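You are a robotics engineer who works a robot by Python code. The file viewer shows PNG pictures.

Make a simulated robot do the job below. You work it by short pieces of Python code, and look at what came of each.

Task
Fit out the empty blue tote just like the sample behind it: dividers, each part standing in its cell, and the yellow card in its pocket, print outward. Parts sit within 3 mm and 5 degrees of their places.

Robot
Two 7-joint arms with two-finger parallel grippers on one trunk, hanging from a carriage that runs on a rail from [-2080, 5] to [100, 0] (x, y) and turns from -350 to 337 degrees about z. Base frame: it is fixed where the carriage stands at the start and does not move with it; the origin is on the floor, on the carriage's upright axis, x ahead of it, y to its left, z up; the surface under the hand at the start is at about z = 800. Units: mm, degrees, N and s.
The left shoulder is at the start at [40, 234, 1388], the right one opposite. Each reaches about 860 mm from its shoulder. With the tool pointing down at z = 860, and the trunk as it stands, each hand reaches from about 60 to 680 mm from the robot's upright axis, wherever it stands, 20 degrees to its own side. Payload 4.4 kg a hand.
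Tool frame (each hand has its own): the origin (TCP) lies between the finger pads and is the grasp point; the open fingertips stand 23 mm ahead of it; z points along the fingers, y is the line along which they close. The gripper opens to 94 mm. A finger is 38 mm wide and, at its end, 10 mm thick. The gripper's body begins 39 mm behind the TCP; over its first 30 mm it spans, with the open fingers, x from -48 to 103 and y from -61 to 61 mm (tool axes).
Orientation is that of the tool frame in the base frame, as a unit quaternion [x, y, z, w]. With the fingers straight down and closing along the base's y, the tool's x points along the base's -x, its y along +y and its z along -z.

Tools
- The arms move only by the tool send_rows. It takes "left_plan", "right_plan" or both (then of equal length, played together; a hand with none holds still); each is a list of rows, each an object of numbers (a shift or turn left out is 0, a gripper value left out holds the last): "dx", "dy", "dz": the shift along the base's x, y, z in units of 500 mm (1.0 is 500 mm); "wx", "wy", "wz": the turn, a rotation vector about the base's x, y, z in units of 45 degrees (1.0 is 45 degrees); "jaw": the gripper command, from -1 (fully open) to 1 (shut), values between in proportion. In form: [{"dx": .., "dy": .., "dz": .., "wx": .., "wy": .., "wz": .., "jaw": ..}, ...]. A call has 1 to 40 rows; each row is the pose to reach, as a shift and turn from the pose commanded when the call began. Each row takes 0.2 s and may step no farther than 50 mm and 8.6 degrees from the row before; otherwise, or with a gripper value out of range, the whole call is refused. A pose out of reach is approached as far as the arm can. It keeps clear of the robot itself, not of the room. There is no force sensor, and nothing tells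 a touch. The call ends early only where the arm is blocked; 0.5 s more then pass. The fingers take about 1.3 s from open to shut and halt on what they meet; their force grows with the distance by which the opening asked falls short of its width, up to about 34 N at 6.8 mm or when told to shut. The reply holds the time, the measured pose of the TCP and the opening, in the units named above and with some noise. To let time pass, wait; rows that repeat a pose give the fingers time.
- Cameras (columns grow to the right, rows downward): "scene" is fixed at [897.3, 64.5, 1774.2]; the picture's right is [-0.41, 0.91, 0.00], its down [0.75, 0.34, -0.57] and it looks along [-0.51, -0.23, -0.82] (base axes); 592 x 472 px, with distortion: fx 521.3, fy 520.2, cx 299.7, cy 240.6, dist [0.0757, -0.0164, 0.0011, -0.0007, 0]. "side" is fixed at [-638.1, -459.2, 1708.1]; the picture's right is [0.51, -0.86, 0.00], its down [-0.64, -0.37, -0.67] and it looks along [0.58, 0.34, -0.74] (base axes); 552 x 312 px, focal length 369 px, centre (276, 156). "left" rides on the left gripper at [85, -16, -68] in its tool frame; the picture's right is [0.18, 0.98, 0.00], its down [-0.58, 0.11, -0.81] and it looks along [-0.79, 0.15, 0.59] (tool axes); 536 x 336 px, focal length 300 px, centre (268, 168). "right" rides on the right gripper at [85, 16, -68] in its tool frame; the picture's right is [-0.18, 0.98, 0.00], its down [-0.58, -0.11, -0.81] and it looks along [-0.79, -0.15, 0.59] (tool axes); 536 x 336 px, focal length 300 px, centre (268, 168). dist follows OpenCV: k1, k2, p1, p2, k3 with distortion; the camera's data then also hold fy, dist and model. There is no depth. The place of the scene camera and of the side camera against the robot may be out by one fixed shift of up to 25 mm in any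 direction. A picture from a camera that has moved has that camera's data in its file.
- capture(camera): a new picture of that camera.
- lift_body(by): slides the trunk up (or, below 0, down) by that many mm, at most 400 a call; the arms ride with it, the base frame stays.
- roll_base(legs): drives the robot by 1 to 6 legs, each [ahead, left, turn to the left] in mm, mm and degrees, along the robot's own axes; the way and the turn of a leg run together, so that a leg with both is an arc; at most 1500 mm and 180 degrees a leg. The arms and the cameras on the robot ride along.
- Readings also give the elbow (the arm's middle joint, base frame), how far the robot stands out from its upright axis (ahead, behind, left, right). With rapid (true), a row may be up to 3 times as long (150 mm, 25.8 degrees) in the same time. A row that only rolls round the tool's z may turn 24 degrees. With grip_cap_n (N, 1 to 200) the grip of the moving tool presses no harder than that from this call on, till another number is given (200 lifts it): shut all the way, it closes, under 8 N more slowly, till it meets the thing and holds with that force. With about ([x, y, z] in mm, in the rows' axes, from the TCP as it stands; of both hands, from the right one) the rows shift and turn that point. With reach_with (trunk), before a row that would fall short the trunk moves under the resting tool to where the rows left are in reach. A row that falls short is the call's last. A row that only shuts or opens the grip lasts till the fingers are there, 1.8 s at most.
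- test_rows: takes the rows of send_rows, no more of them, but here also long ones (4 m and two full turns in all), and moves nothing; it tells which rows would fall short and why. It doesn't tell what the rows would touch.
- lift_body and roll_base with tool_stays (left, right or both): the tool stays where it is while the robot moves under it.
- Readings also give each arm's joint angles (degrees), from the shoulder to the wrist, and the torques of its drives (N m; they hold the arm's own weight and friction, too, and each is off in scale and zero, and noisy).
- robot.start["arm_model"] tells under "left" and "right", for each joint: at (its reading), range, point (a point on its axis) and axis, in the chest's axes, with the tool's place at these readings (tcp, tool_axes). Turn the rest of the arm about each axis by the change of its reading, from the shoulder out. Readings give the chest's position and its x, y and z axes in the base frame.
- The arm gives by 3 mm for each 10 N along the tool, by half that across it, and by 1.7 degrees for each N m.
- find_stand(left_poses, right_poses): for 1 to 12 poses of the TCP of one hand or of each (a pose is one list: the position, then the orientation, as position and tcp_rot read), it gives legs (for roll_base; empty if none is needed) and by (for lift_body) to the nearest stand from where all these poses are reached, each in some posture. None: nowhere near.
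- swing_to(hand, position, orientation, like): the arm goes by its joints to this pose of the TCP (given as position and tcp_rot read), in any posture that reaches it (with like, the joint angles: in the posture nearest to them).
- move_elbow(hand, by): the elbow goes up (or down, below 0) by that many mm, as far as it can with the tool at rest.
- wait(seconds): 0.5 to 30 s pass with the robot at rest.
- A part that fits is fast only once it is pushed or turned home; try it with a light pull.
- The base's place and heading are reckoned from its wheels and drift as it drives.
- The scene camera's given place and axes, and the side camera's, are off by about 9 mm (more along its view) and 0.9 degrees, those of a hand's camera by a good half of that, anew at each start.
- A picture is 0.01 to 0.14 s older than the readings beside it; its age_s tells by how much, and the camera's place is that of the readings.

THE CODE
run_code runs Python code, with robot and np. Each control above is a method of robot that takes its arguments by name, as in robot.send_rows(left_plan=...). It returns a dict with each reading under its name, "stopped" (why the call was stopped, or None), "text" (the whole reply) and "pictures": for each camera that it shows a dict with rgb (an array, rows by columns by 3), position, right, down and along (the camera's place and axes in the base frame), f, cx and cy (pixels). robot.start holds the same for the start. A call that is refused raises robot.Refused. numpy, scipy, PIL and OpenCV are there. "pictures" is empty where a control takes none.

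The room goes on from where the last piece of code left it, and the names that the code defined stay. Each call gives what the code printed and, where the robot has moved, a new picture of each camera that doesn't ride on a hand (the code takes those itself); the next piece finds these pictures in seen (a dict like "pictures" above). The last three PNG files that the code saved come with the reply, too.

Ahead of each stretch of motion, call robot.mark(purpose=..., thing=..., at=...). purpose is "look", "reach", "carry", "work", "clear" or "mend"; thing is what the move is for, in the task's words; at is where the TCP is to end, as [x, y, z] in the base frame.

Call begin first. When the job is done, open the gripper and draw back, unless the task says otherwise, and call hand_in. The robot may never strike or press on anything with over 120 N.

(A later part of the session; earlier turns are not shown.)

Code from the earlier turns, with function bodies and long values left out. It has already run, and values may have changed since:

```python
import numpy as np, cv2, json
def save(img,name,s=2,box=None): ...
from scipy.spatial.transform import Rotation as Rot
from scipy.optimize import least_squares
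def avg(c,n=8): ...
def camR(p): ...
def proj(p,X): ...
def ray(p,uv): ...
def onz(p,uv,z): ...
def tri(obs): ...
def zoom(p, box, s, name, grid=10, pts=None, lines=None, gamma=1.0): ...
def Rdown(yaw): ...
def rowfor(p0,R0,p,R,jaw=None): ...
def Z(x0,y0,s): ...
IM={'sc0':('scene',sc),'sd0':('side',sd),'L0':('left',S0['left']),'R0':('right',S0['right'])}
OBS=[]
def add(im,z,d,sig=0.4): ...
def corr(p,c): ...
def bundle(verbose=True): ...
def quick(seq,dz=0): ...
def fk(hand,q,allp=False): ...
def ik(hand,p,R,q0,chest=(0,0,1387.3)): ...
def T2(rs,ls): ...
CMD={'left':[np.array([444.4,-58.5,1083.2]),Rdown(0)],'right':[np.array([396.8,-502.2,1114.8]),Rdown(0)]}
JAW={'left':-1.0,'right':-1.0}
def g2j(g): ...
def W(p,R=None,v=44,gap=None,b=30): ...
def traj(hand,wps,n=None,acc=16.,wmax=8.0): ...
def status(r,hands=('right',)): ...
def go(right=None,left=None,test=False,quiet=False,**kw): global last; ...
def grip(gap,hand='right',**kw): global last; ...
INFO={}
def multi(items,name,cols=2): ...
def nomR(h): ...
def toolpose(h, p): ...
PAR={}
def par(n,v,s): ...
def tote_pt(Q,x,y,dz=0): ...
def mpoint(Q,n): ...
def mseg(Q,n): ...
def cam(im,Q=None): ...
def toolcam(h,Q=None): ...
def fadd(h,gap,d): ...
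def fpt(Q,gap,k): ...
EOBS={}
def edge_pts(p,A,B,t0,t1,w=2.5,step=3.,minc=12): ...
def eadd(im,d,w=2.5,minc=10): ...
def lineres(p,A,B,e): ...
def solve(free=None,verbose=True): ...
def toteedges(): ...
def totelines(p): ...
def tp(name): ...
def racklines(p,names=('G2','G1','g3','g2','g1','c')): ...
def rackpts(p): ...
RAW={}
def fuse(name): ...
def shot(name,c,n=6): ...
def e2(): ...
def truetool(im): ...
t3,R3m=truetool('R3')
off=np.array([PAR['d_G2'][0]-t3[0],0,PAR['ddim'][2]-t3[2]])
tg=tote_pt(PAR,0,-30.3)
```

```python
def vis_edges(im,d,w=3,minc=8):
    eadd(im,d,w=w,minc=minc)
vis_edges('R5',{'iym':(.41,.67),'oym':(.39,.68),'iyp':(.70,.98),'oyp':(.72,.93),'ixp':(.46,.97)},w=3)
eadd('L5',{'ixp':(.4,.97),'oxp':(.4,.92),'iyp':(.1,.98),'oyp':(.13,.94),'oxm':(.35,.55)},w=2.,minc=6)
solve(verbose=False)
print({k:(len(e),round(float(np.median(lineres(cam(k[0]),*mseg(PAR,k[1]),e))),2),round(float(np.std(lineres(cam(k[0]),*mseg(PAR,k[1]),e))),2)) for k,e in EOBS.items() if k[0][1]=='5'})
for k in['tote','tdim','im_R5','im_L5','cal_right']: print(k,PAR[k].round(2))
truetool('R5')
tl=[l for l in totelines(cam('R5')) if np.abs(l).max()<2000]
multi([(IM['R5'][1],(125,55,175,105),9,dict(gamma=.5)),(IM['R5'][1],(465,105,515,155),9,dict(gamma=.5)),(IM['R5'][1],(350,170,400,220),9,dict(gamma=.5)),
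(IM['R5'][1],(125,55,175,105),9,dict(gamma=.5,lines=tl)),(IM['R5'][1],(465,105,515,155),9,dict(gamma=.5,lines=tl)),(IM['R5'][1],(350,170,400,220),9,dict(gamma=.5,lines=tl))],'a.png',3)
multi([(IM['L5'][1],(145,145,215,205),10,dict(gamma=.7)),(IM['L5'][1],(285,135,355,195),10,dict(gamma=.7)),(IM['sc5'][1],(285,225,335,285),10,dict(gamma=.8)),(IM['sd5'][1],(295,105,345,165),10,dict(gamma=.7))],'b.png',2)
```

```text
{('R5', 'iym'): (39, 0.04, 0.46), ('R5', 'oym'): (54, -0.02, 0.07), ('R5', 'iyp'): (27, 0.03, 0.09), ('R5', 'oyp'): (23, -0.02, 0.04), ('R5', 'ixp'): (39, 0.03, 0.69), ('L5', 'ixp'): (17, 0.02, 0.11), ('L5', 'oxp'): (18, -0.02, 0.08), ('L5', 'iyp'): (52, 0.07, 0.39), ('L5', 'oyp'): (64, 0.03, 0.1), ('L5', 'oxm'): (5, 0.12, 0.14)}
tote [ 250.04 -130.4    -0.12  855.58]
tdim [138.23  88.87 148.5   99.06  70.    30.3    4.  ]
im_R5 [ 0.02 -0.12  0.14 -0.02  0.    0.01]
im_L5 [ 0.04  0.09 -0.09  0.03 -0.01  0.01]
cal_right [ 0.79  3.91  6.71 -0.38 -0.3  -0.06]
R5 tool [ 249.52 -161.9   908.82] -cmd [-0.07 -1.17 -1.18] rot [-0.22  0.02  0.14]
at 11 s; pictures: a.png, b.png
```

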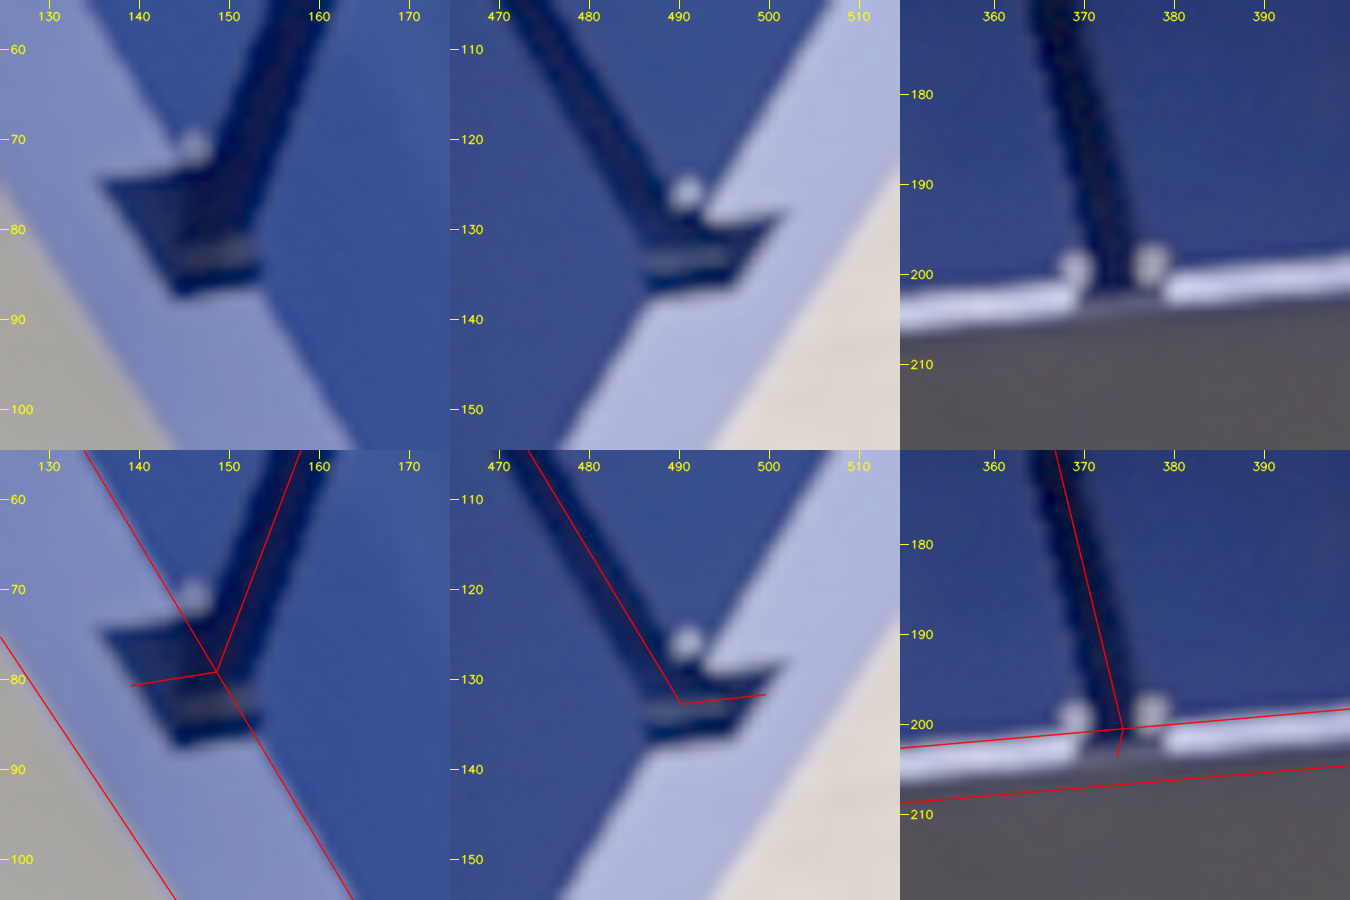

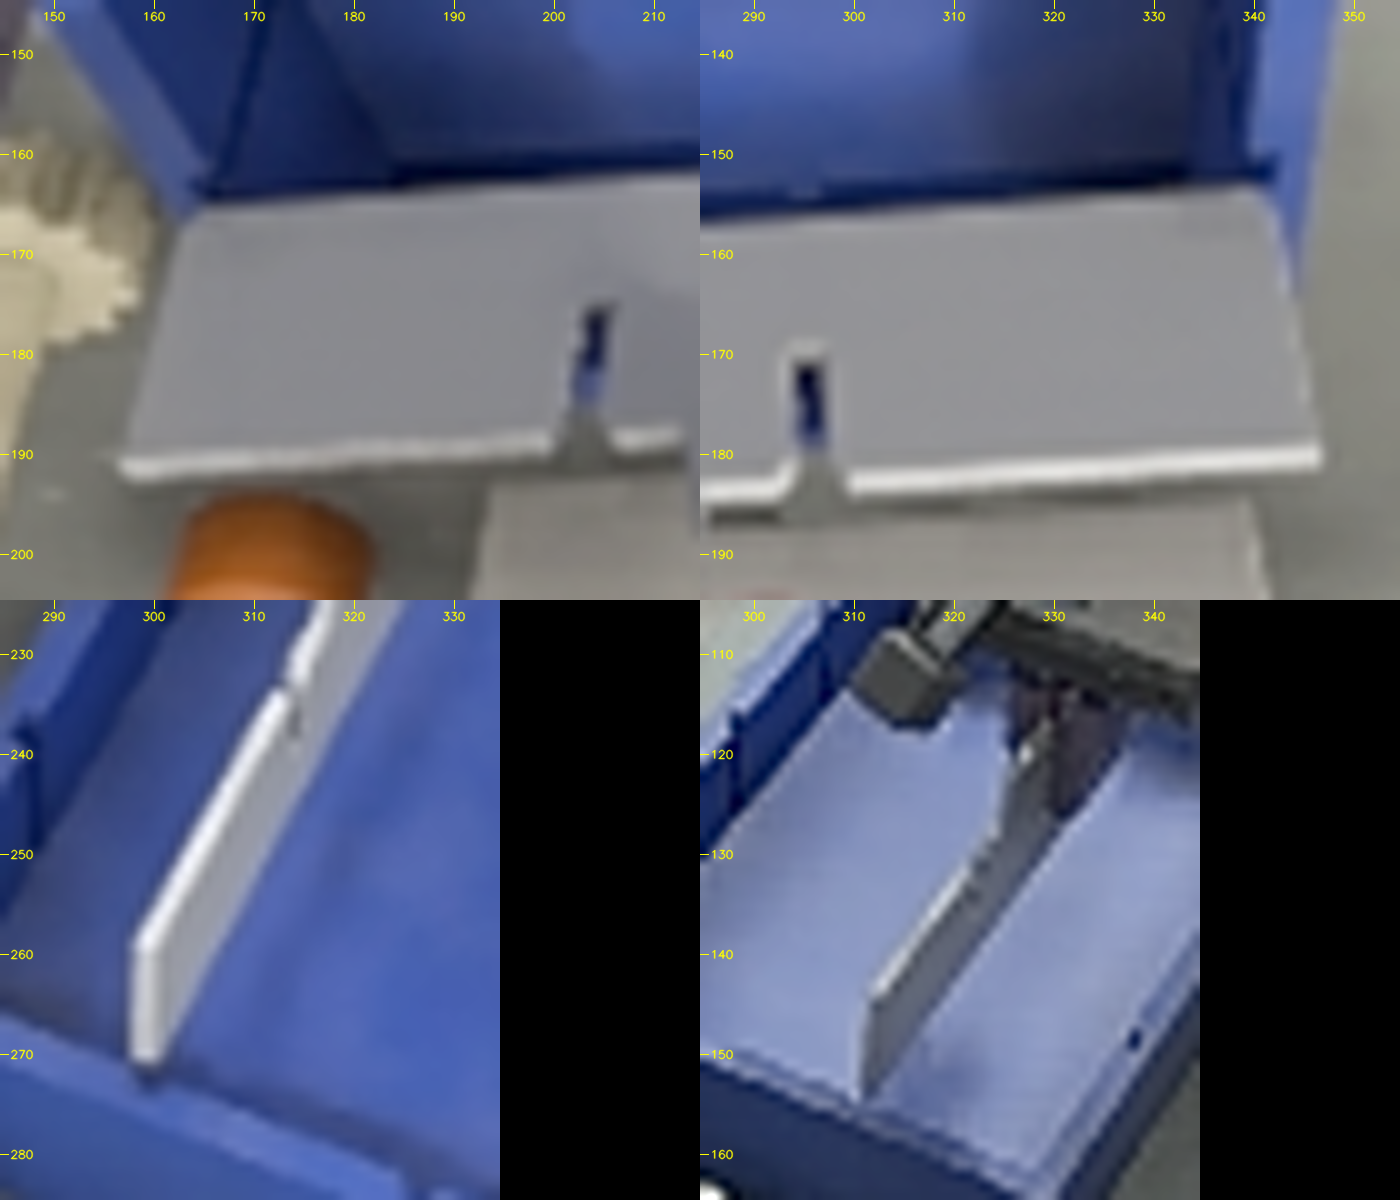

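```python
def intote(X):
    t=PAR['tote'];a=np.radians(t[2]);d=np.array(X)-[t[0],t[1],t[3]]
    return np.array([d[...,0]*np.cos(a)+d[...,1]*np.sin(a),-d[...,0]*np.sin(a)+d[...,1]*np.cos(a),d[...,2]]).T
print('+x top',[intote(tri([(cam('L5'),(346.8,180.1)),(cam('sc5'),(299.3,258.7))])[0]).round(2)],tri([(cam('L5'),(346.8,180.1)),(cam('sc5'),(299.3,258.7))])[1])
print('-x top',[intote(tri([(cam('L5'),(156.4,191.3)),(cam('sd5'),(312.2,144.3))])[0]).round(2)],tri([(cam('L5'),(156.4,191.3)),(cam('sd5'),(312.2,144.3))])[1])
def ony(p,uv,y):
    d=ray(p,uv); t=(y-p['position'][1])/d[:,1]; return p['position']+d*t[:,None]
def onx(p,uv,x):
    d=ray(p,uv); t=(x-p['position'][0])/d[:,0]; return p['position']+d*t[:,None]
print('L5 on y',intote(ony(cam('L5'),[(156.4,191.3),(346.8,180.1)],-161.9)).round(2))
print('L5 bottom on face',intote(ony(cam('L5'),[(165,165.3),(250,159.3),(339.5,152.9)],-159.9)).round(2))
print('R5 tab',intote(onz(cam('R5'),[(212.2,44.8),(248.5,149.2)],908.8+16.3)).round(2))
print('groove mouth',intote(onz(cam('R5'),[(135.3,74.3),(144.3,87.7),(153.7,86.5),(502.7,127.7),(496.2,136.6),(486.5,137.5),(369,202),(379,201.3)],PAR['tote'][3])).round(2))
```

```text
+x top [array([141.54, -30.26,  53.72])] [array([-0.4,  0.4]), array([0.1, 0.4])]
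-x top [array([-144.01,  -32.77,   51.86])] [array([0.4, 0.3]), array([-0.2,  0.1])]
L5 on y [[-144.18  -31.81   51.94]
 [ 142.35  -31.2    52.42]]
L5 bottom on face [[-139.95  -29.8     4.07]
 [  -0.45  -29.5     3.78]
 [ 138.44  -29.21    3.33]]
R5 tab [[-50.43 -31.68  69.52]
 [-20.16 -31.88  69.52]]
groove mouth [[ -3.7  -93.72   0.  ]
 [  4.33 -93.46   0.  ]
 [  4.47 -88.51   0.  ]
 [ 66.72  94.2    0.  ]
 [ 74.23  93.71   0.  ]
 [ 74.07  88.37   0.  ]
 [139.94  26.39   0.  ]
 [140.21  34.11   0.  ]]
at 11 s; pictures: none, as the robot has not moved
```

```python
c0=CMD['right'][0].copy(); c1=c0+[0.6,1.3,0]
robot.mark(purpose='work',thing='grey long divider',at=[250,-160,856])
r=go(right=[W(c1+[0,0,-1.5],-0.3,v=3,b=0.7),W(c1+[0,0,-16],-0.3,v=5)])
for n_,c in (('L6','left'),('R6','right')): shot(n_,c,3)
truetool('R6')
multi([(IM['L6'][1],(140,120,360,220),6,dict(gamma=.7)),(IM['R6'][1],(120,20,340,160),6,dict(gamma=.7))],'a.png',1)
```

```text
t=12.5 stopped=None chest=[-0.5, -0.4, 1387.0]
 right pos [250.8, -160.4, 895.3] err [ 0.6 -1.   1.3] rot [-0.12 -1.6   0.53] gap 3.8 q [4.8, 37.6, -56.8, 122.0, 22.3, -90.8, 62.3] tq [3.73, 5.06, 1.99, 4.89, 0.61, -0.07, -0.13]
R6 tool [ 250.65 -159.04  895.44] -cmd [0.45 0.39 1.44] rot [-0.1  -1.61  0.41]
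at 13 s; pictures: scene, side, a.png
```

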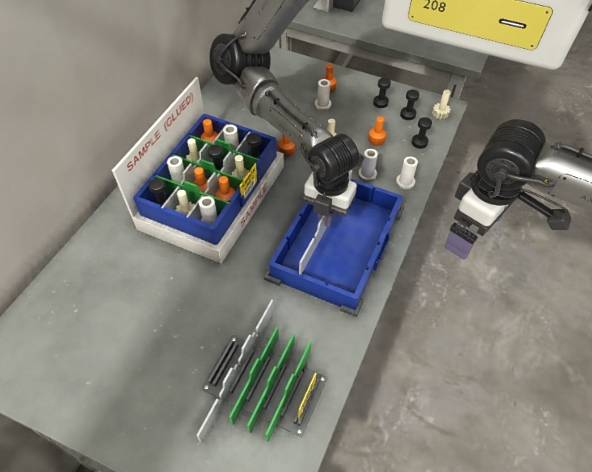

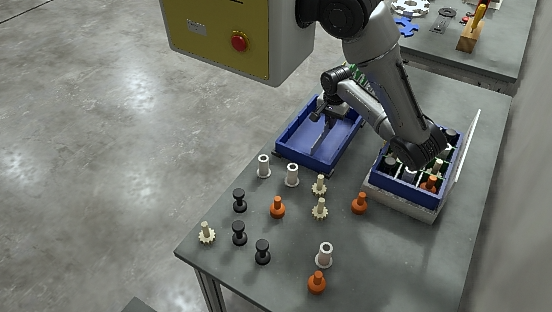

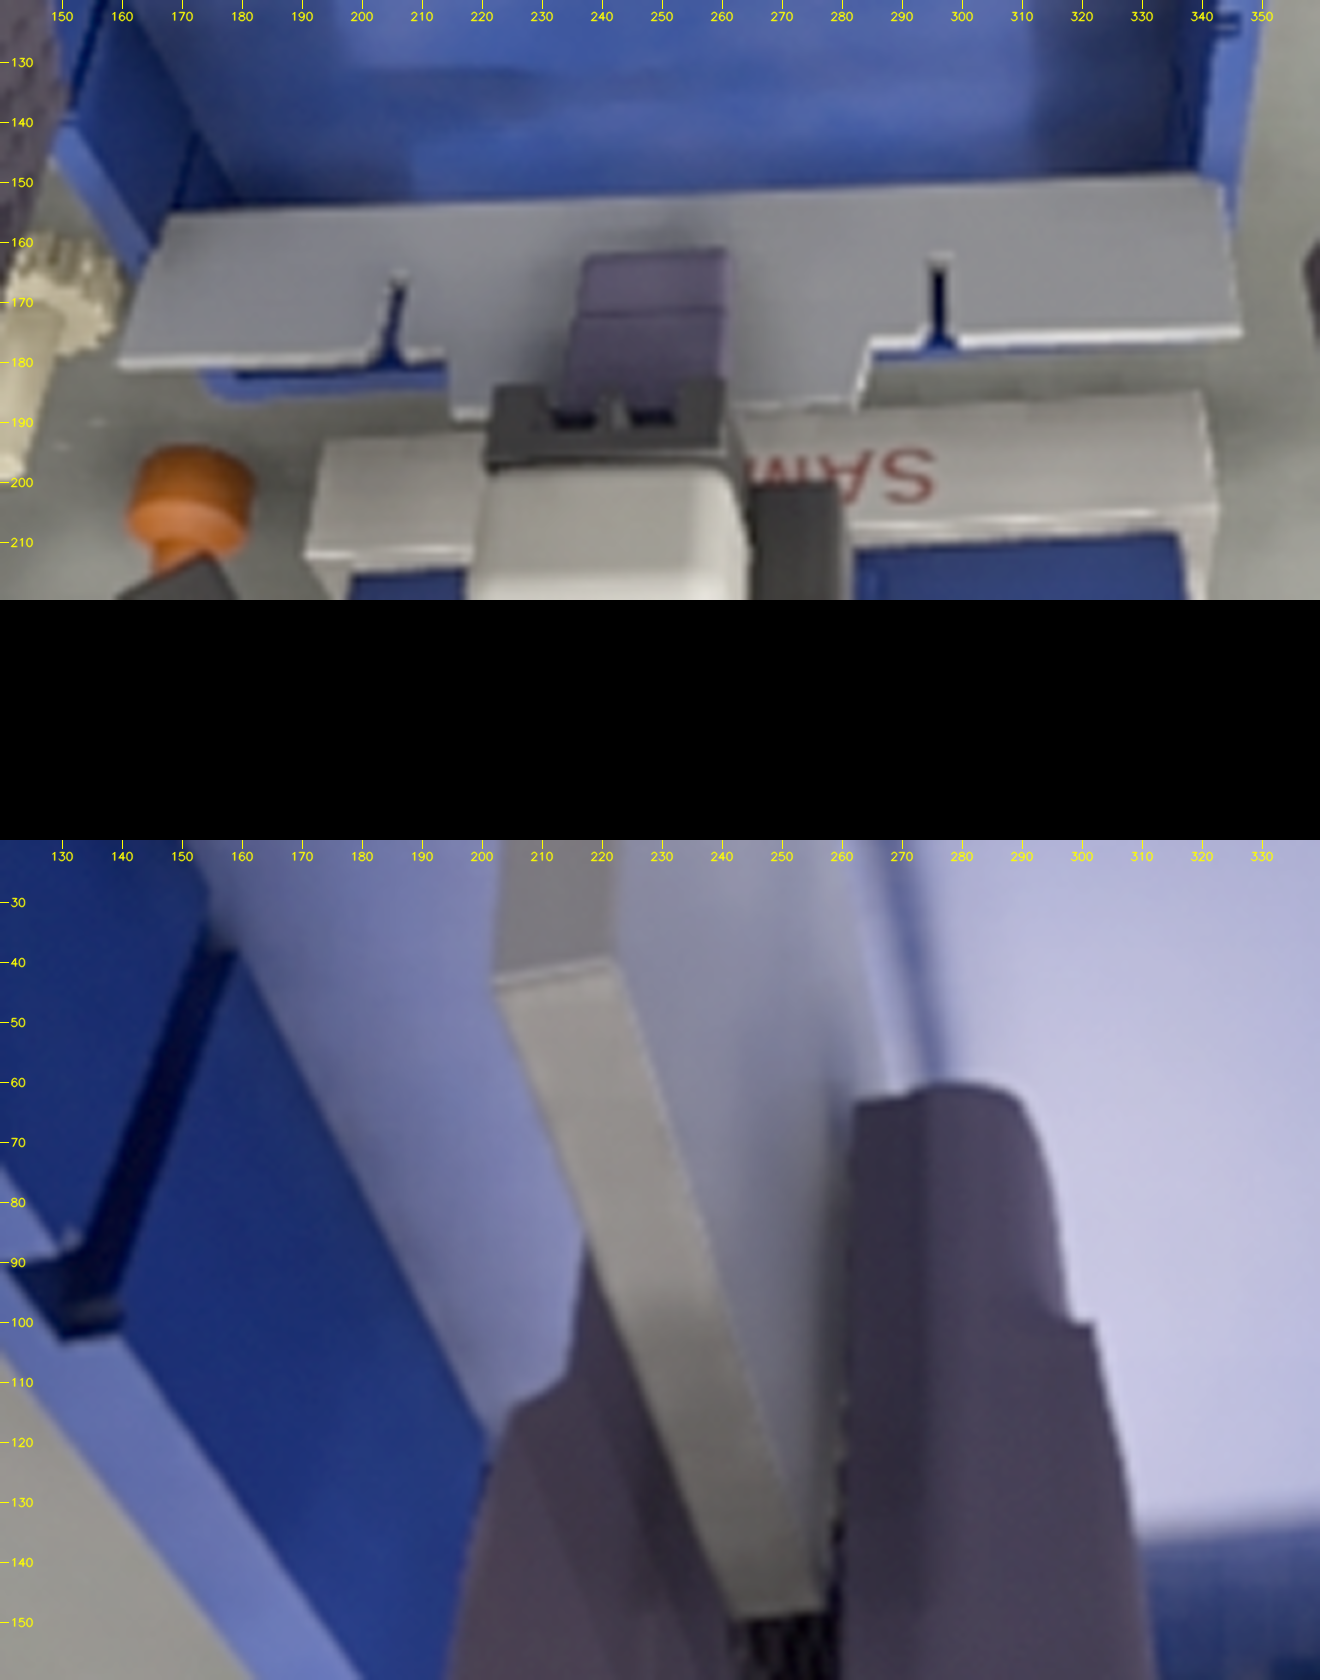

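```python
shot('L6','left',10);shot('sc6','scene',10);shot('sd6','side',10)
g=dict(gamma=.7)
multi([(IM['L2'][1],(325,135,355,185),12,g),(IM['L5'][1],(325,135,355,185),12,g),(IM['L6'][1],(325,135,355,185),12,g),
(IM['L2'][1],(152,145,182,195),12,g),(IM['L5'][1],(152,145,182,195),12,g),(IM['L6'][1],(152,145,182,195),12,g)],'a.png',3)
multi([(IM['sc2'][1],(285,245,315,285),14,g),(IM['sc5'][1],(285,245,315,285),14,g),(IM['sc6'][1],(285,245,315,285),14,g),
(IM['sd2'][1],(298,130,328,170),14,g),(IM['sd5'][1],(298,130,328,170),14,g),(IM['sd6'][1],(298,130,328,170),14,g)],'b.png',3)
print('L6 on y',intote(ony(cam('L5'),[(159.3,180.2),(346.7,175)],-160.5)).round(2))
print('L6 bottom',intote(ony(cam('L5'),[(170,155),(250,152),(338,148.6)],-158.5)).round(2))
```

```text
L6 on y [[-143.38  -30.4    32.46]
 [ 143.25  -29.8    44.52]]
L6 bottom [[-135.03  -28.39  -15.73]
 [  -0.77  -28.1    -9.94]
 [ 137.07  -27.81   -4.2 ]]
at 13 s; pictures: a.png, b.png
```

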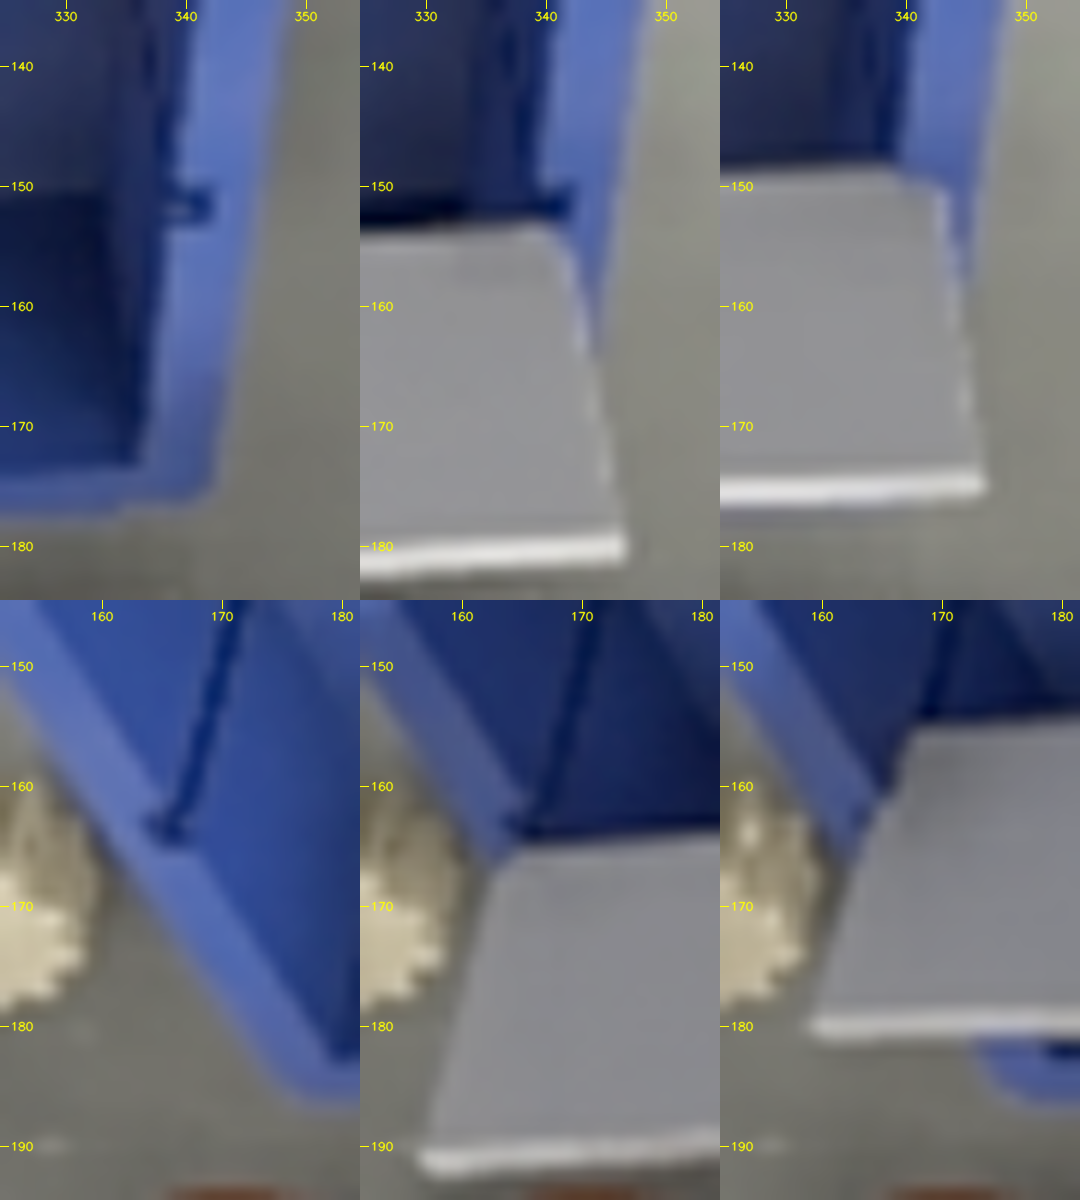

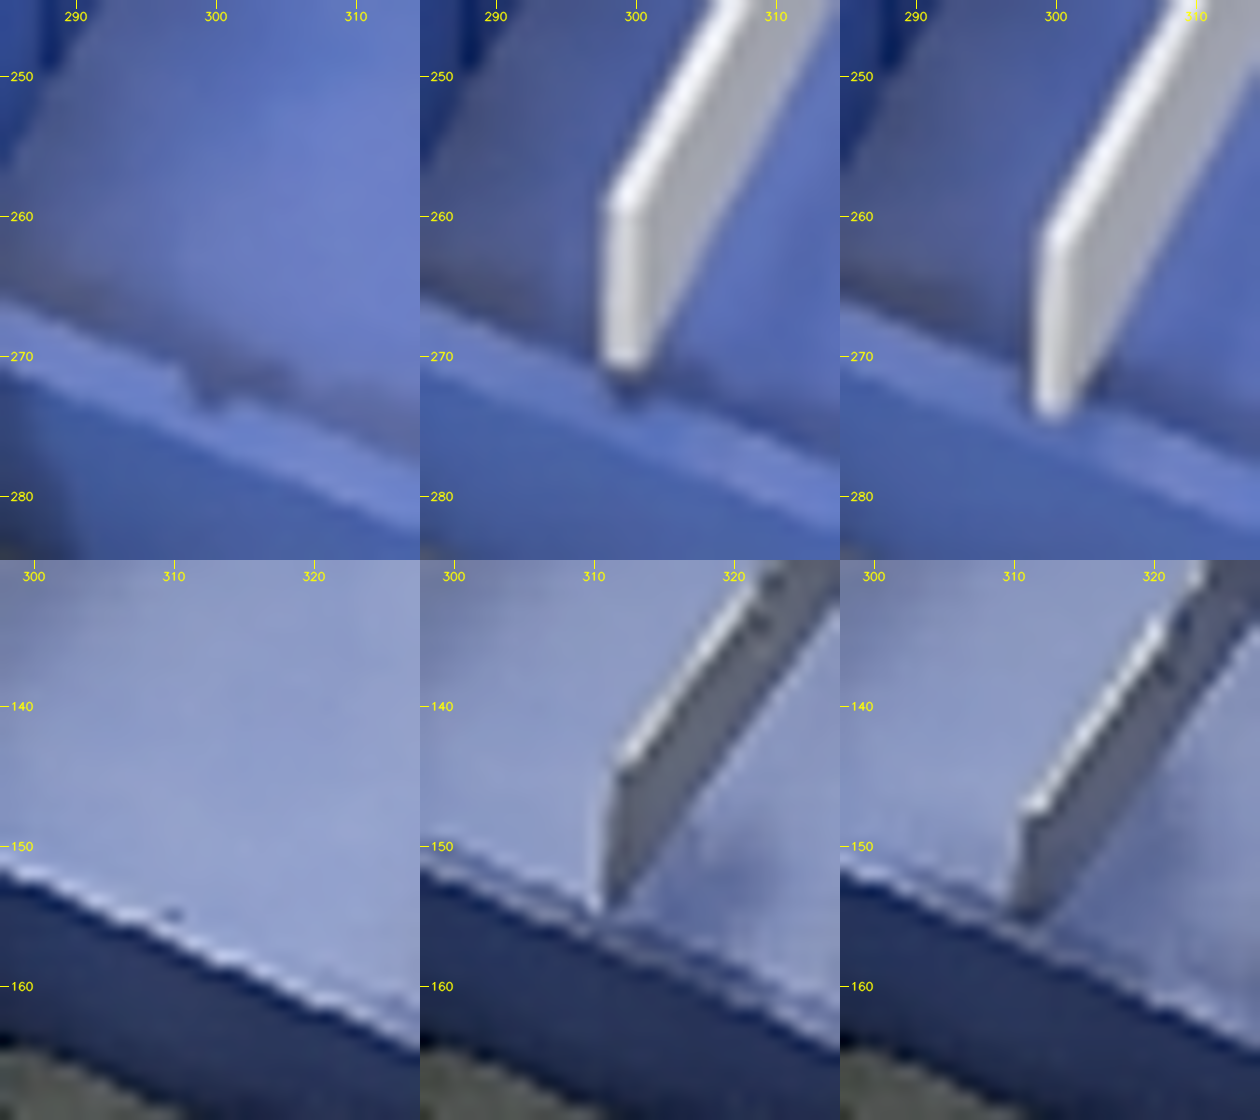

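```python
shot('R6','right',8)
def autoedges(im,w=4,names=('ixp','ixm','iyp','iym','oxp','oxm','oyp','oym'),mask=None,minc=10,vmax=None):
    # rim edges wherever both sides look like tote / free of the gripper
    p=cam(im); img=p['rgb'].astype(int); H,Wd=img.shape[:2]
    blue=(img[...,2]>img[...,0]+22)&(img[...,2]>img[...,1]+18)
    for n in names:
        EOBS.pop((im,n),None); A,B=mseg(PAR,n); ts=np.linspace(.05,.95,91); X=A+(B-A)*ts[:,None]
        dep=(X-p['position'])@p['along']; uv=proj(p,X)
        ok=(dep>20)&(uv[:,0]>5)&(uv[:,0]<Wd-6)&(uv[:,1]>5)&(uv[:,1]<H-6)
        if mask is not None: ok&=np.array([bool(o) and mask(u,v) for o,(u,v) in zip(ok,uv)])
        pts=[];i=0
        while i<len(ts):
            if ok[i]:
                j=i
                while j+1<len(ts) and ok[j+1]: j+=1
                if j>i+1:
                    e=edge_pts(p,A,B,ts[i],ts[j],w,minc=minc)
                    if len(e): pts.append(e)
                i=j
            i+=1
        if not pts: continue
        e=np.vstack(pts)
        if len(e)<6: continue
        # keep the straight majority
        best=None; rs=np.random.RandomState(0); d=ray(p,e)
        for _ in range(60):
            a,b=rs.choice(len(e),2,replace=False); nn=np.cross(d[a],d[b]); 
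            if np.linalg.norm(nn)<.02: continue
            k=np.abs(d@nn/np.linalg.norm(nn))*p['f']<.3
            if best is None or k.sum()>best.sum(): best=k
        if best is not None and best.sum()>=6: EOBS[(im,n)]=e[best]
def rmask(u,v): return v<228-0.075*u-8 and not (178<u<325 and v>50) and not (198<u<275)
def fitim(im):
    par('im_'+im,np.zeros(6),[.5,.5,.5,.1,.1,.1])
    ks=[k for k in EOBS if k[0]==im]; os_=[o for o in OBS if o[0]==im]
    def f(x):
        Q=dict(PAR);Q['im_'+im]=x;c=cam(im,Q)
        return np.concatenate([lineres(c,*mseg(Q,k[1]),EOBS[k])/(0.2*np.sqrt(max(len(EOBS[k])/3,1))) for k in ks]+[(proj(c,mpoint(Q,o[1]))[0]-o[2])/o[3] for o in os_]+[x/np.array([.5,.5,.5,.1,.1,.1])])
    s=least_squares(f,PAR['im_'+im],loss='soft_l1',f_scale=2); PAR['im_'+im]=s.x
    print(im,s.x.round(2),{k[1]:(len(EOBS[k]),round(float(np.median(lineres(cam(im),*mseg(PAR,k[1]),EOBS[k]))),2)) for k in ks})
    t,Rt=truetool(im); print('   in tote',intote(t).round(2),'rot',(np.degrees((Rot.from_matrix(Rt)*Rdown(0).inv()).as_rotvec())-[0,0,PAR['tote'][2]]).round(2)); return t,Rt
autoedges('R6',mask=rmask); fitim('R6'); autoedges('R6',w=2,mask=rmask); t6,R6m=fitim('R6'); t5,R5m=fitim('R5')
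for nm,t,Rm in (('R5',t5,R5m),('R6',t6,R6m)):
    print(nm,[intote(t+Rm@np.array([sx*142.5,0,49.5])).round(2) for sx in(-1,1)])
zoom(IM['R6'][1],(0,0,536,240),2.6,'a.png',gamma=0.7,grid=20,lines=[l for l in totelines(cam('R6')) if np.abs(l).max()<2000])
```

```text
R6 [-0.22  0.29 -0.15  0.01  0.04  0.03] {'iyp': (33, 0.03), 'iym': (53, 0.04), 'oyp': (23, -0.02), 'oym': (73, -0.07)}
R6 tool [ 250.65 -159.35  895.78] -cmd [0.45 0.09 1.78] rot [-0.15 -1.61  0.4 ]
   in tote [  0.67 -28.94  40.2 ] rot [-0.14 -1.61  0.22]
R6 [-0.21  0.29 -0.15  0.01  0.04  0.03] {'iyp': (31, 0.02), 'iym': (54, 0.04), 'oyp': (24, -0.02), 'oym': (72, -0.08)}
R6 tool [ 250.65 -159.34  895.78] -cmd [0.46 0.09 1.78] rot [-0.15 -1.61  0.4 ]
   in tote [  0.67 -28.94  40.2 ] rot [-0.14 -1.61  0.22]
R5 [ 0.02 -0.12  0.16 -0.02  0.    0.02] {'iym': (39, 0.04), 'oym': (54, -0.03), 'iyp': (27, 0.04), 'oyp': (23, -0.02), 'ixp': (39, 0.03)}
R5 tool [ 249.55 -161.9   908.81] -cmd [-0.05 -1.17 -1.19] rot [-0.23  0.02  0.15]
   in tote [ -0.43 -31.5   53.24] rot [-0.23  0.02  0.14]
R5 [array([142.05, -31.36,   3.69]), array([-142.95,  -32.04,    3.79])]
R6 [array([144.5 , -28.51,  -5.27]), array([-140.38,  -29.61,  -13.28])]
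at 13 s; pictures: a.png
```

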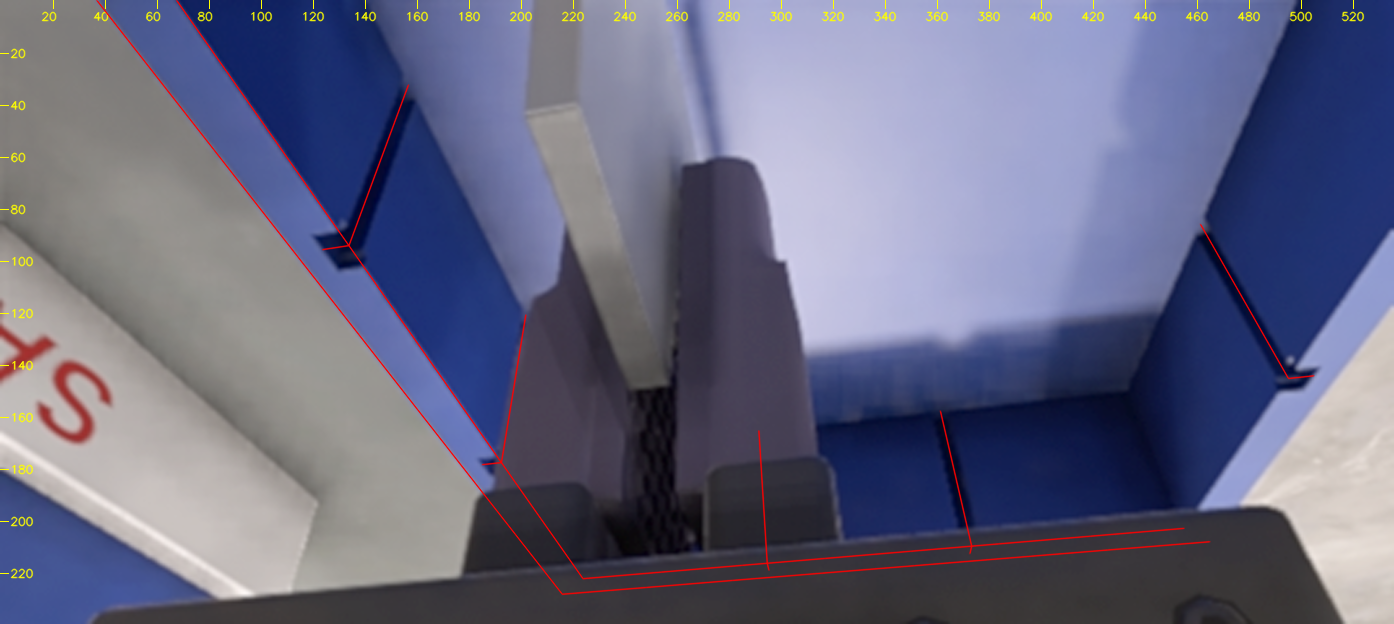

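```python
c0=CMD['right'][0].copy()
def RR(yaw=0,pitch=0,roll=0): return Rot.from_rotvec(np.radians([roll,pitch,0]))*Rdown(yaw)
robot.mark(purpose='mend',thing='grey long divider',at=[250,-160,890])
r=go(right=[W(c0+[-0.9,-1.1,7],RR(-0.4,0.5),v=5,b=0.3),W(c0+[-0.9,-1.1,-4],RR(-0.4,0.5),v=4)])
for n_,c in (('L7','left'),('R7','right')): shot(n_,c,4)
autoedges('R7',mask=rmask); fitim('R7')
multi([(IM['L7'][1],(140,120,360,220),6,dict(gamma=.7)),(IM['R7'][1],(120,20,340,160),5,dict(gamma=.7))],'a.png',1)
```

```text
t=14.0 stopped=None chest=[-0.5, -0.3, 1387.6]
 right pos [248.2, -161.7, 889.9] err [-1.1 -1.2 -0.1] rot [ 0.   -0.04  0.29] gap 3.7 q [5.5, 37.8, -57.2, 120.6, 24.7, -90.5, 62.3] tq [5.51, 4.92, 2.9, 7.06, -0.07, 0.19, -0.05]
R7 [ 0.45 -0.35  0.15 -0.04 -0.02  0.01] {'iyp': (19, 0.01), 'iym': (57, 0.09), 'oyp': (13, -0.02), 'oym': (72, -0.09)}
R7 tool [ 248.9  -161.24  890.03] -cmd [-0.39 -0.7   0.03] rot [0.02 0.03 0.2 ]
   in tote [ -1.08 -30.84  34.45] rot [ 0.02  0.53 -0.07]
at 14 s; pictures: scene, side, a.png
```

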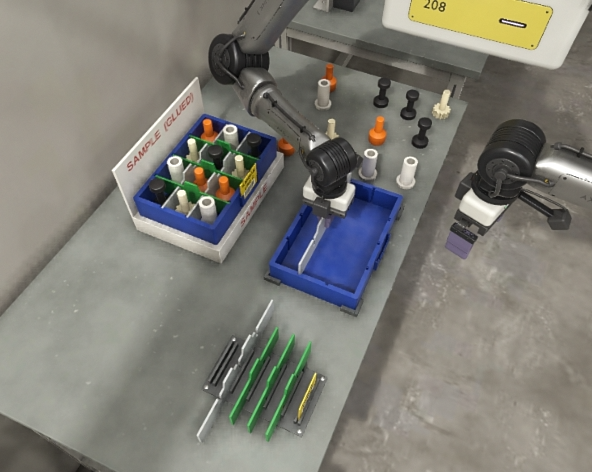

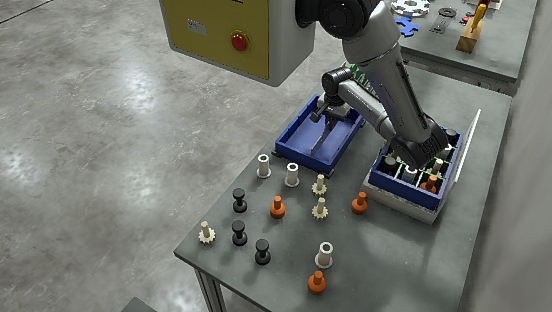

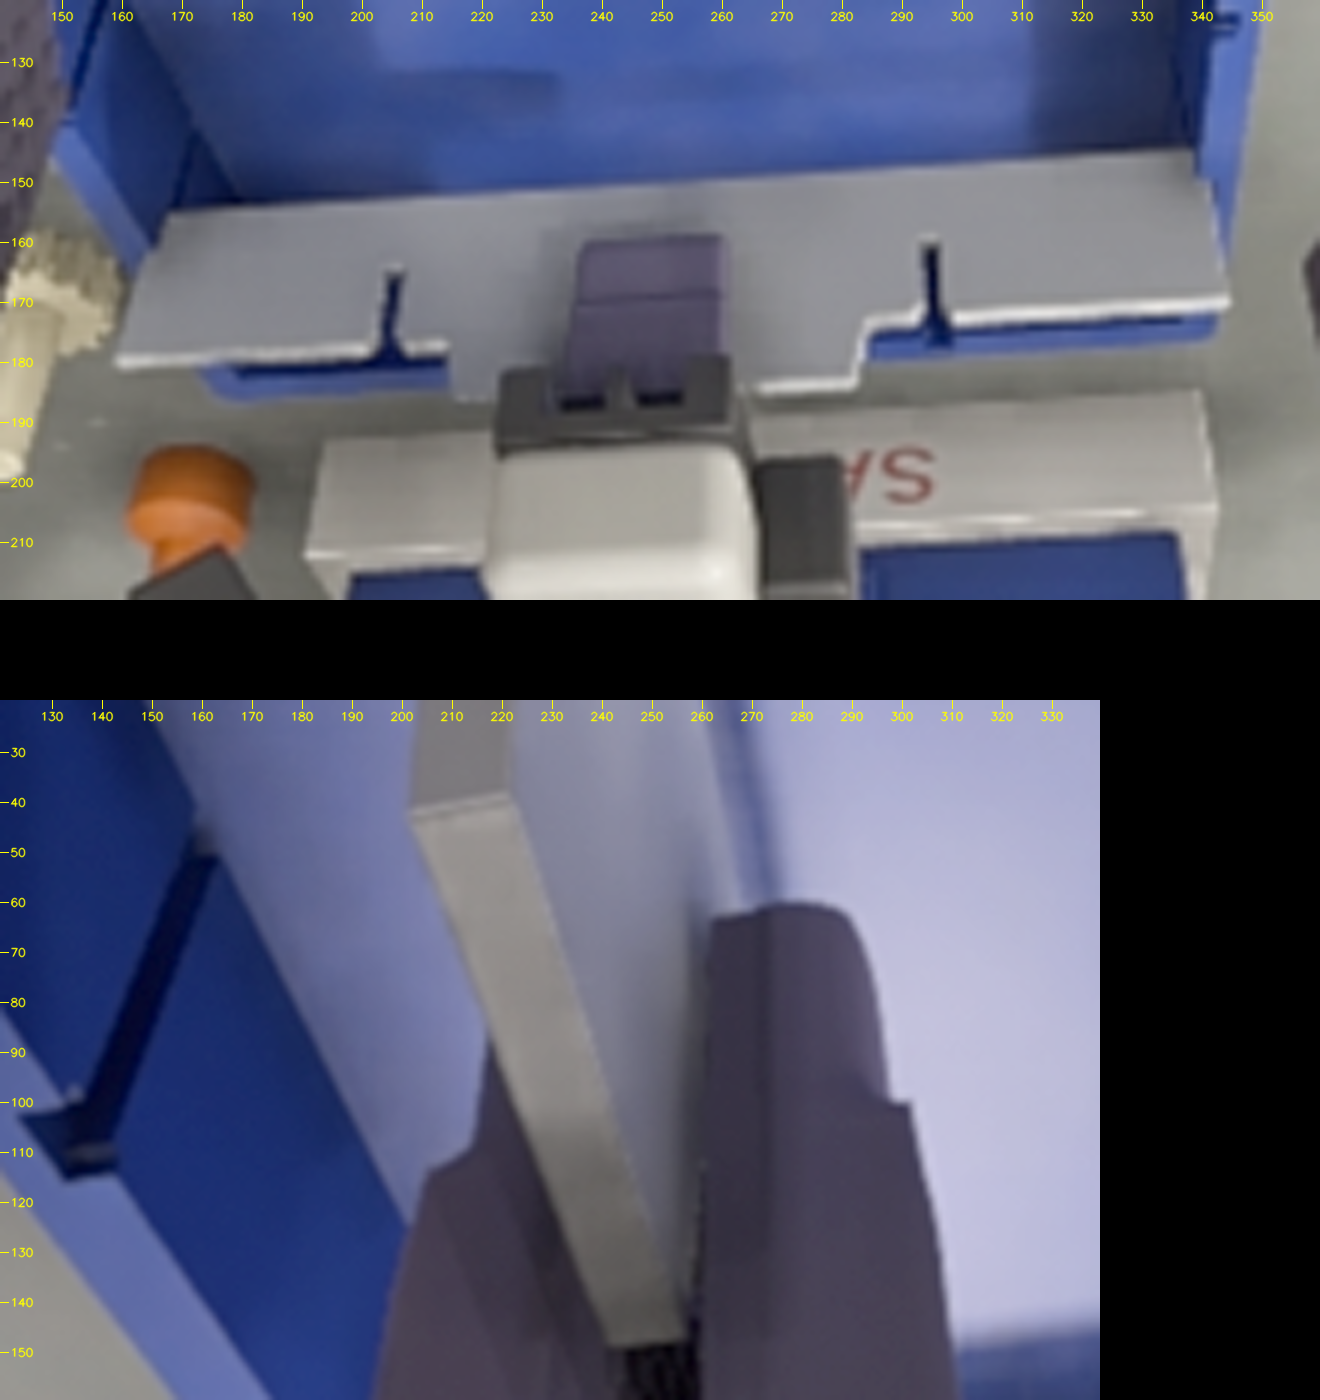

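```python
c0=CMD['right'][0].copy()
robot.mark(purpose='work',thing='grey long divider',at=[250,-160.5,853])
r=go(right=[W(c0+[0.3,0.2,-37.5],RR(-0.35,0.5),v=7)])
for n_,c in (('L8','left'),('R8','right')): shot(n_,c,4)
autoedges('R8',mask=rmask); fitim('R8')
multi([(IM['L8'][1],(140,100,360,200),6,dict(gamma=.7)),(IM['R8'][1],(0,0,536,240),2.45,dict(gamma=.7,grid=20))],'a.png',1)
```

```text
t=15.4 stopped=None chest=[-0.4, -0.4, 1387.6]
 right pos [250.5, -161.2, 853.1] err [ 0.9 -0.9  0.6] rot [0.   0.53 0.12] gap 3.7 q [4.8, 36.2, -58.0, 114.0, 23.5, -85.5, 60.4] tq [5.44, 4.34, 2.38, 6.62, 0.02, 0.14, -0.16]
R8 [-0.04  0.47 -0.33  0.01  0.02  0.06] {'iym': (56, 0.08), 'oym': (50, -0.12)}
R8 tool [ 250.36 -160.44  853.69] -cmd [ 0.77 -0.11  1.19] rot [-0.07  0.52  0.1 ]
   in tote [  0.38 -30.04  -1.89] rot [-0.07  1.02 -0.13]
at 15 s; pictures: scene, side, a.png
```

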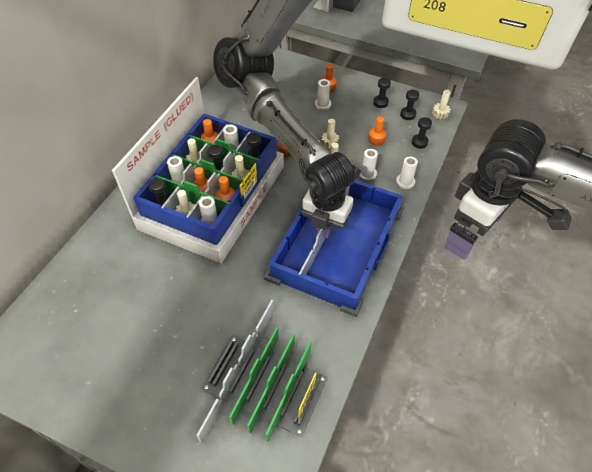

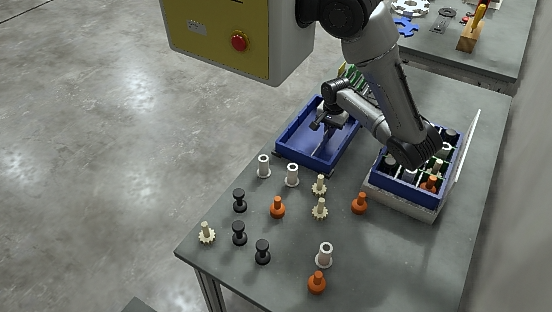

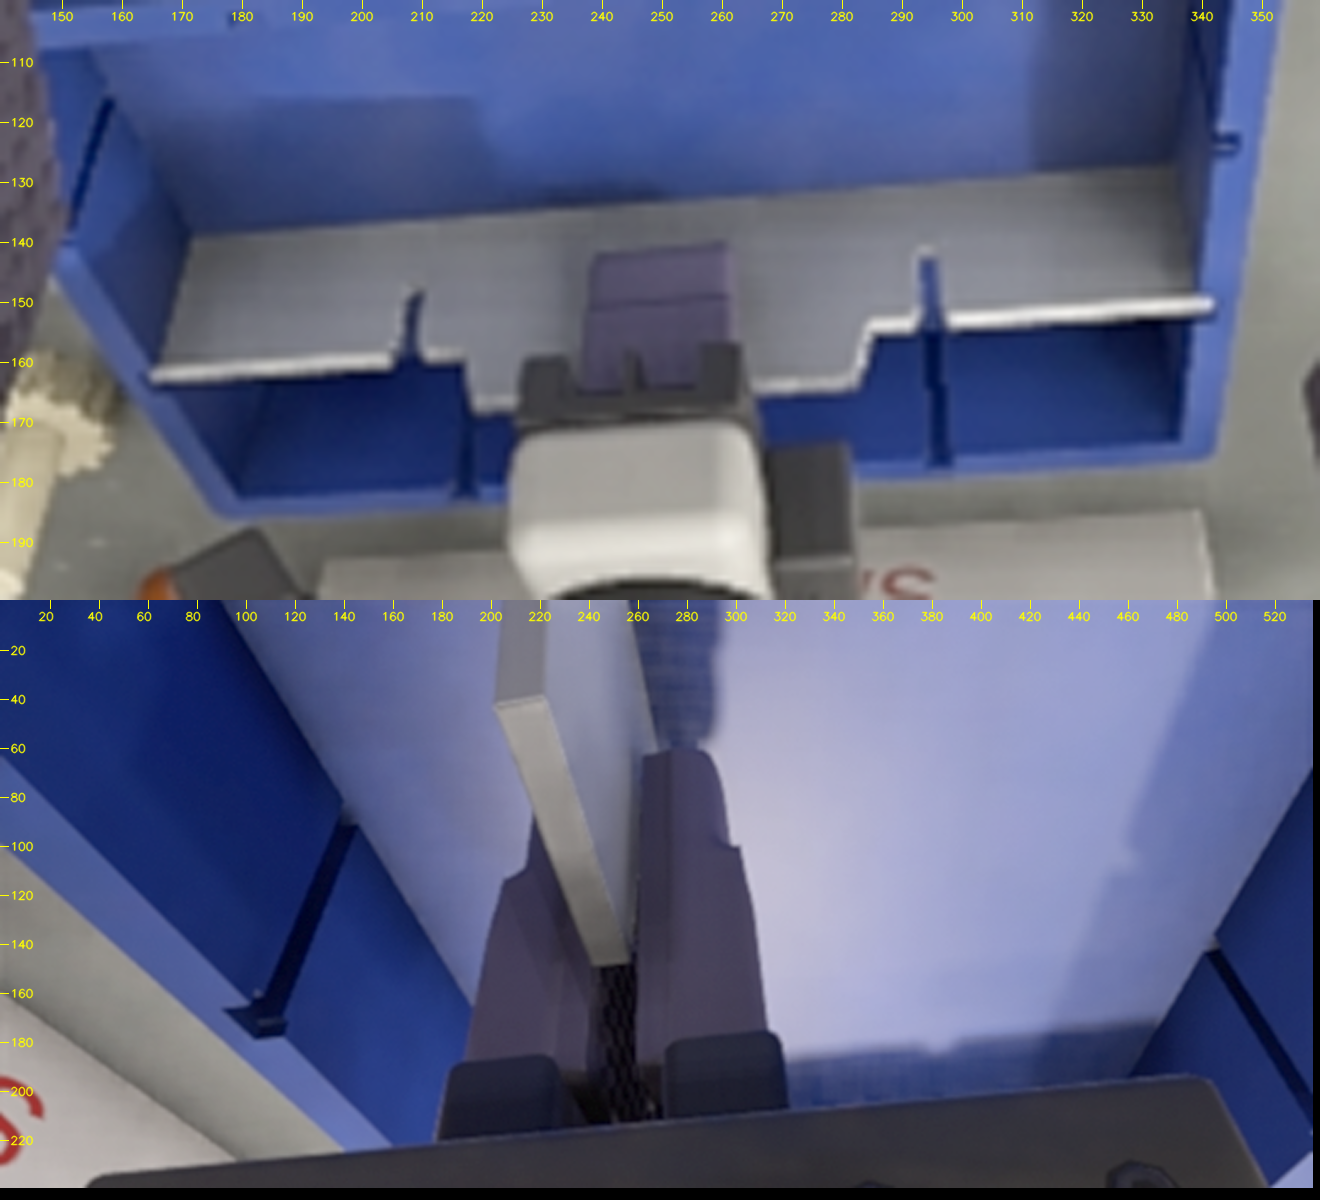

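```python
def floorz(im,side,t0,t1,w=3):
    T=PAR['tdim']; y=T[1]*side; A,B=tote_pt(PAR,-T[0],y,-50.5),tote_pt(PAR,T[0],y,-50.5); p=cam(im)
    e=edge_pts(p,A,B,t0,t1,w); n=np.array([-np.sin(np.radians(PAR['tote'][2])),np.cos(np.radians(PAR['tote'][2])),0]); d=ray(p,e)
    X=p['position']+d*(((A-p['position'])@n)/(d@n))[:,None]; return np.median(X[:,2])-PAR['tote'][3],len(e)
print(floorz('R5',-1,.5,.72),floorz('R5',1,.55,.97),floorz('L2',-1,.05,.95),floorz('R8',-1,.4,.72))
p=cam('L5')
p8=dict(p); p8['rgb']=IM['L8'][1]['rgb']
for z,y in((-51,-28.3),):
    e=edge_pts(p8,tote_pt(PAR,-130,y,z),tote_pt(PAR,130,y,z),0,1,3); X=intote(ony(p8,e,tote_pt(PAR,0,y)[1])); print(X[::5].round(1))
print(intote(ony(p8,[(164.7,162.3),(342,150.3)],-160.7)).round(1))
```

```text
(np.float64(-49.97481855250294), 27) (np.float64(-50.20153307942337), 43) (np.float64(-50.77535728088549), 44) (np.float64(-50.316333294969354), 52)
[[-130.2  -28.6  -51.4]
 [-104.2  -28.5  -51.5]
 [ -78.1  -28.5  -51.3]
 [ -52.   -28.4  -51. ]
 [ -26.   -28.4  -50.8]
 [   0.   -28.3  -50.5]
 [  26.1  -28.2  -50. ]
 [  52.   -28.2  -50.3]
 [  78.   -28.1  -50.8]
 [ 104.   -28.1  -50.5]
 [ 129.9  -28.   -50.2]]
[[-142.3  -30.6   -2.8]
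 [ 143.   -30.    -2.1]]
at 15 s; pictures: none, as the robot has not moved
```

```python
robot.mark(purpose='clear',thing='grey long divider',at=[250,-160,920])
r=grip(18)
c0=CMD['right'][0].copy(); d=PAR['d_G1']
robot.mark(purpose='reach',thing='second grey long divider',at=[610,-185.7,853])
r=go(right=[W(c0+[0,0,77],0,v=25,b=30),W((609.9,-185.0,930),0,b=28),W((609.9,-185.0,852.3),0,v=15)])
shot('R9','right',4)
r=grip(0)
shot('R10','right',4)
multi([(IM['R9'][1],(195,30,285,160),7,dict(gamma=.8,pts=rackpts(cam('R9')))),(IM['R10'][1],(195,30,285,160),7,dict(gamma=.8,pts=[(212.2,44.8),(248.5,149.2)]))],'a.png')
```

```text
t=16.1 stopped=None chest=[-0.5, -0.3, 1387.4]
 right pos [248.7, -160.5, 851.5] err [-0.9 -0.2 -1. ] rot [0.12 0.07 0.12] gap 17.6 q [4.6, 36.2, -58.0, 113.7, 23.1, -84.8, 60.4] tq [4.99, 4.96, 2.33, 7.38, -0.1, 0.26, -0.07]
t=20.1 stopped=None chest=[-0.5, -0.3, 1387.4]
 right pos [608.9, -185.6, 851.9] err [-1.  -0.6 -0.4] rot [ 0.   -0.23 -0.11] gap 17.6 q [45.2, 9.1, -48.7, 37.5, 39.6, -71.3, 20.3] tq [20.11, 0.45, 2.41, 5.89, -0.15, 0.16, -0.1]
t=20.8 stopped=None chest=[-0.5, -0.3, 1387.4]
 right pos [609.1, -185.7, 852.2] err [-0.8 -0.7 -0.1] rot [ 0.   -0.23 -0.11] gap 3.7 q [45.2, 9.1, -48.7, 37.6, 39.6, -71.3, 20.4] tq [19.5, 0.46, 2.31, 5.93, -0.04, 0.19, -0.08]
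at 21 s; pictures: scene, side, a.png
```

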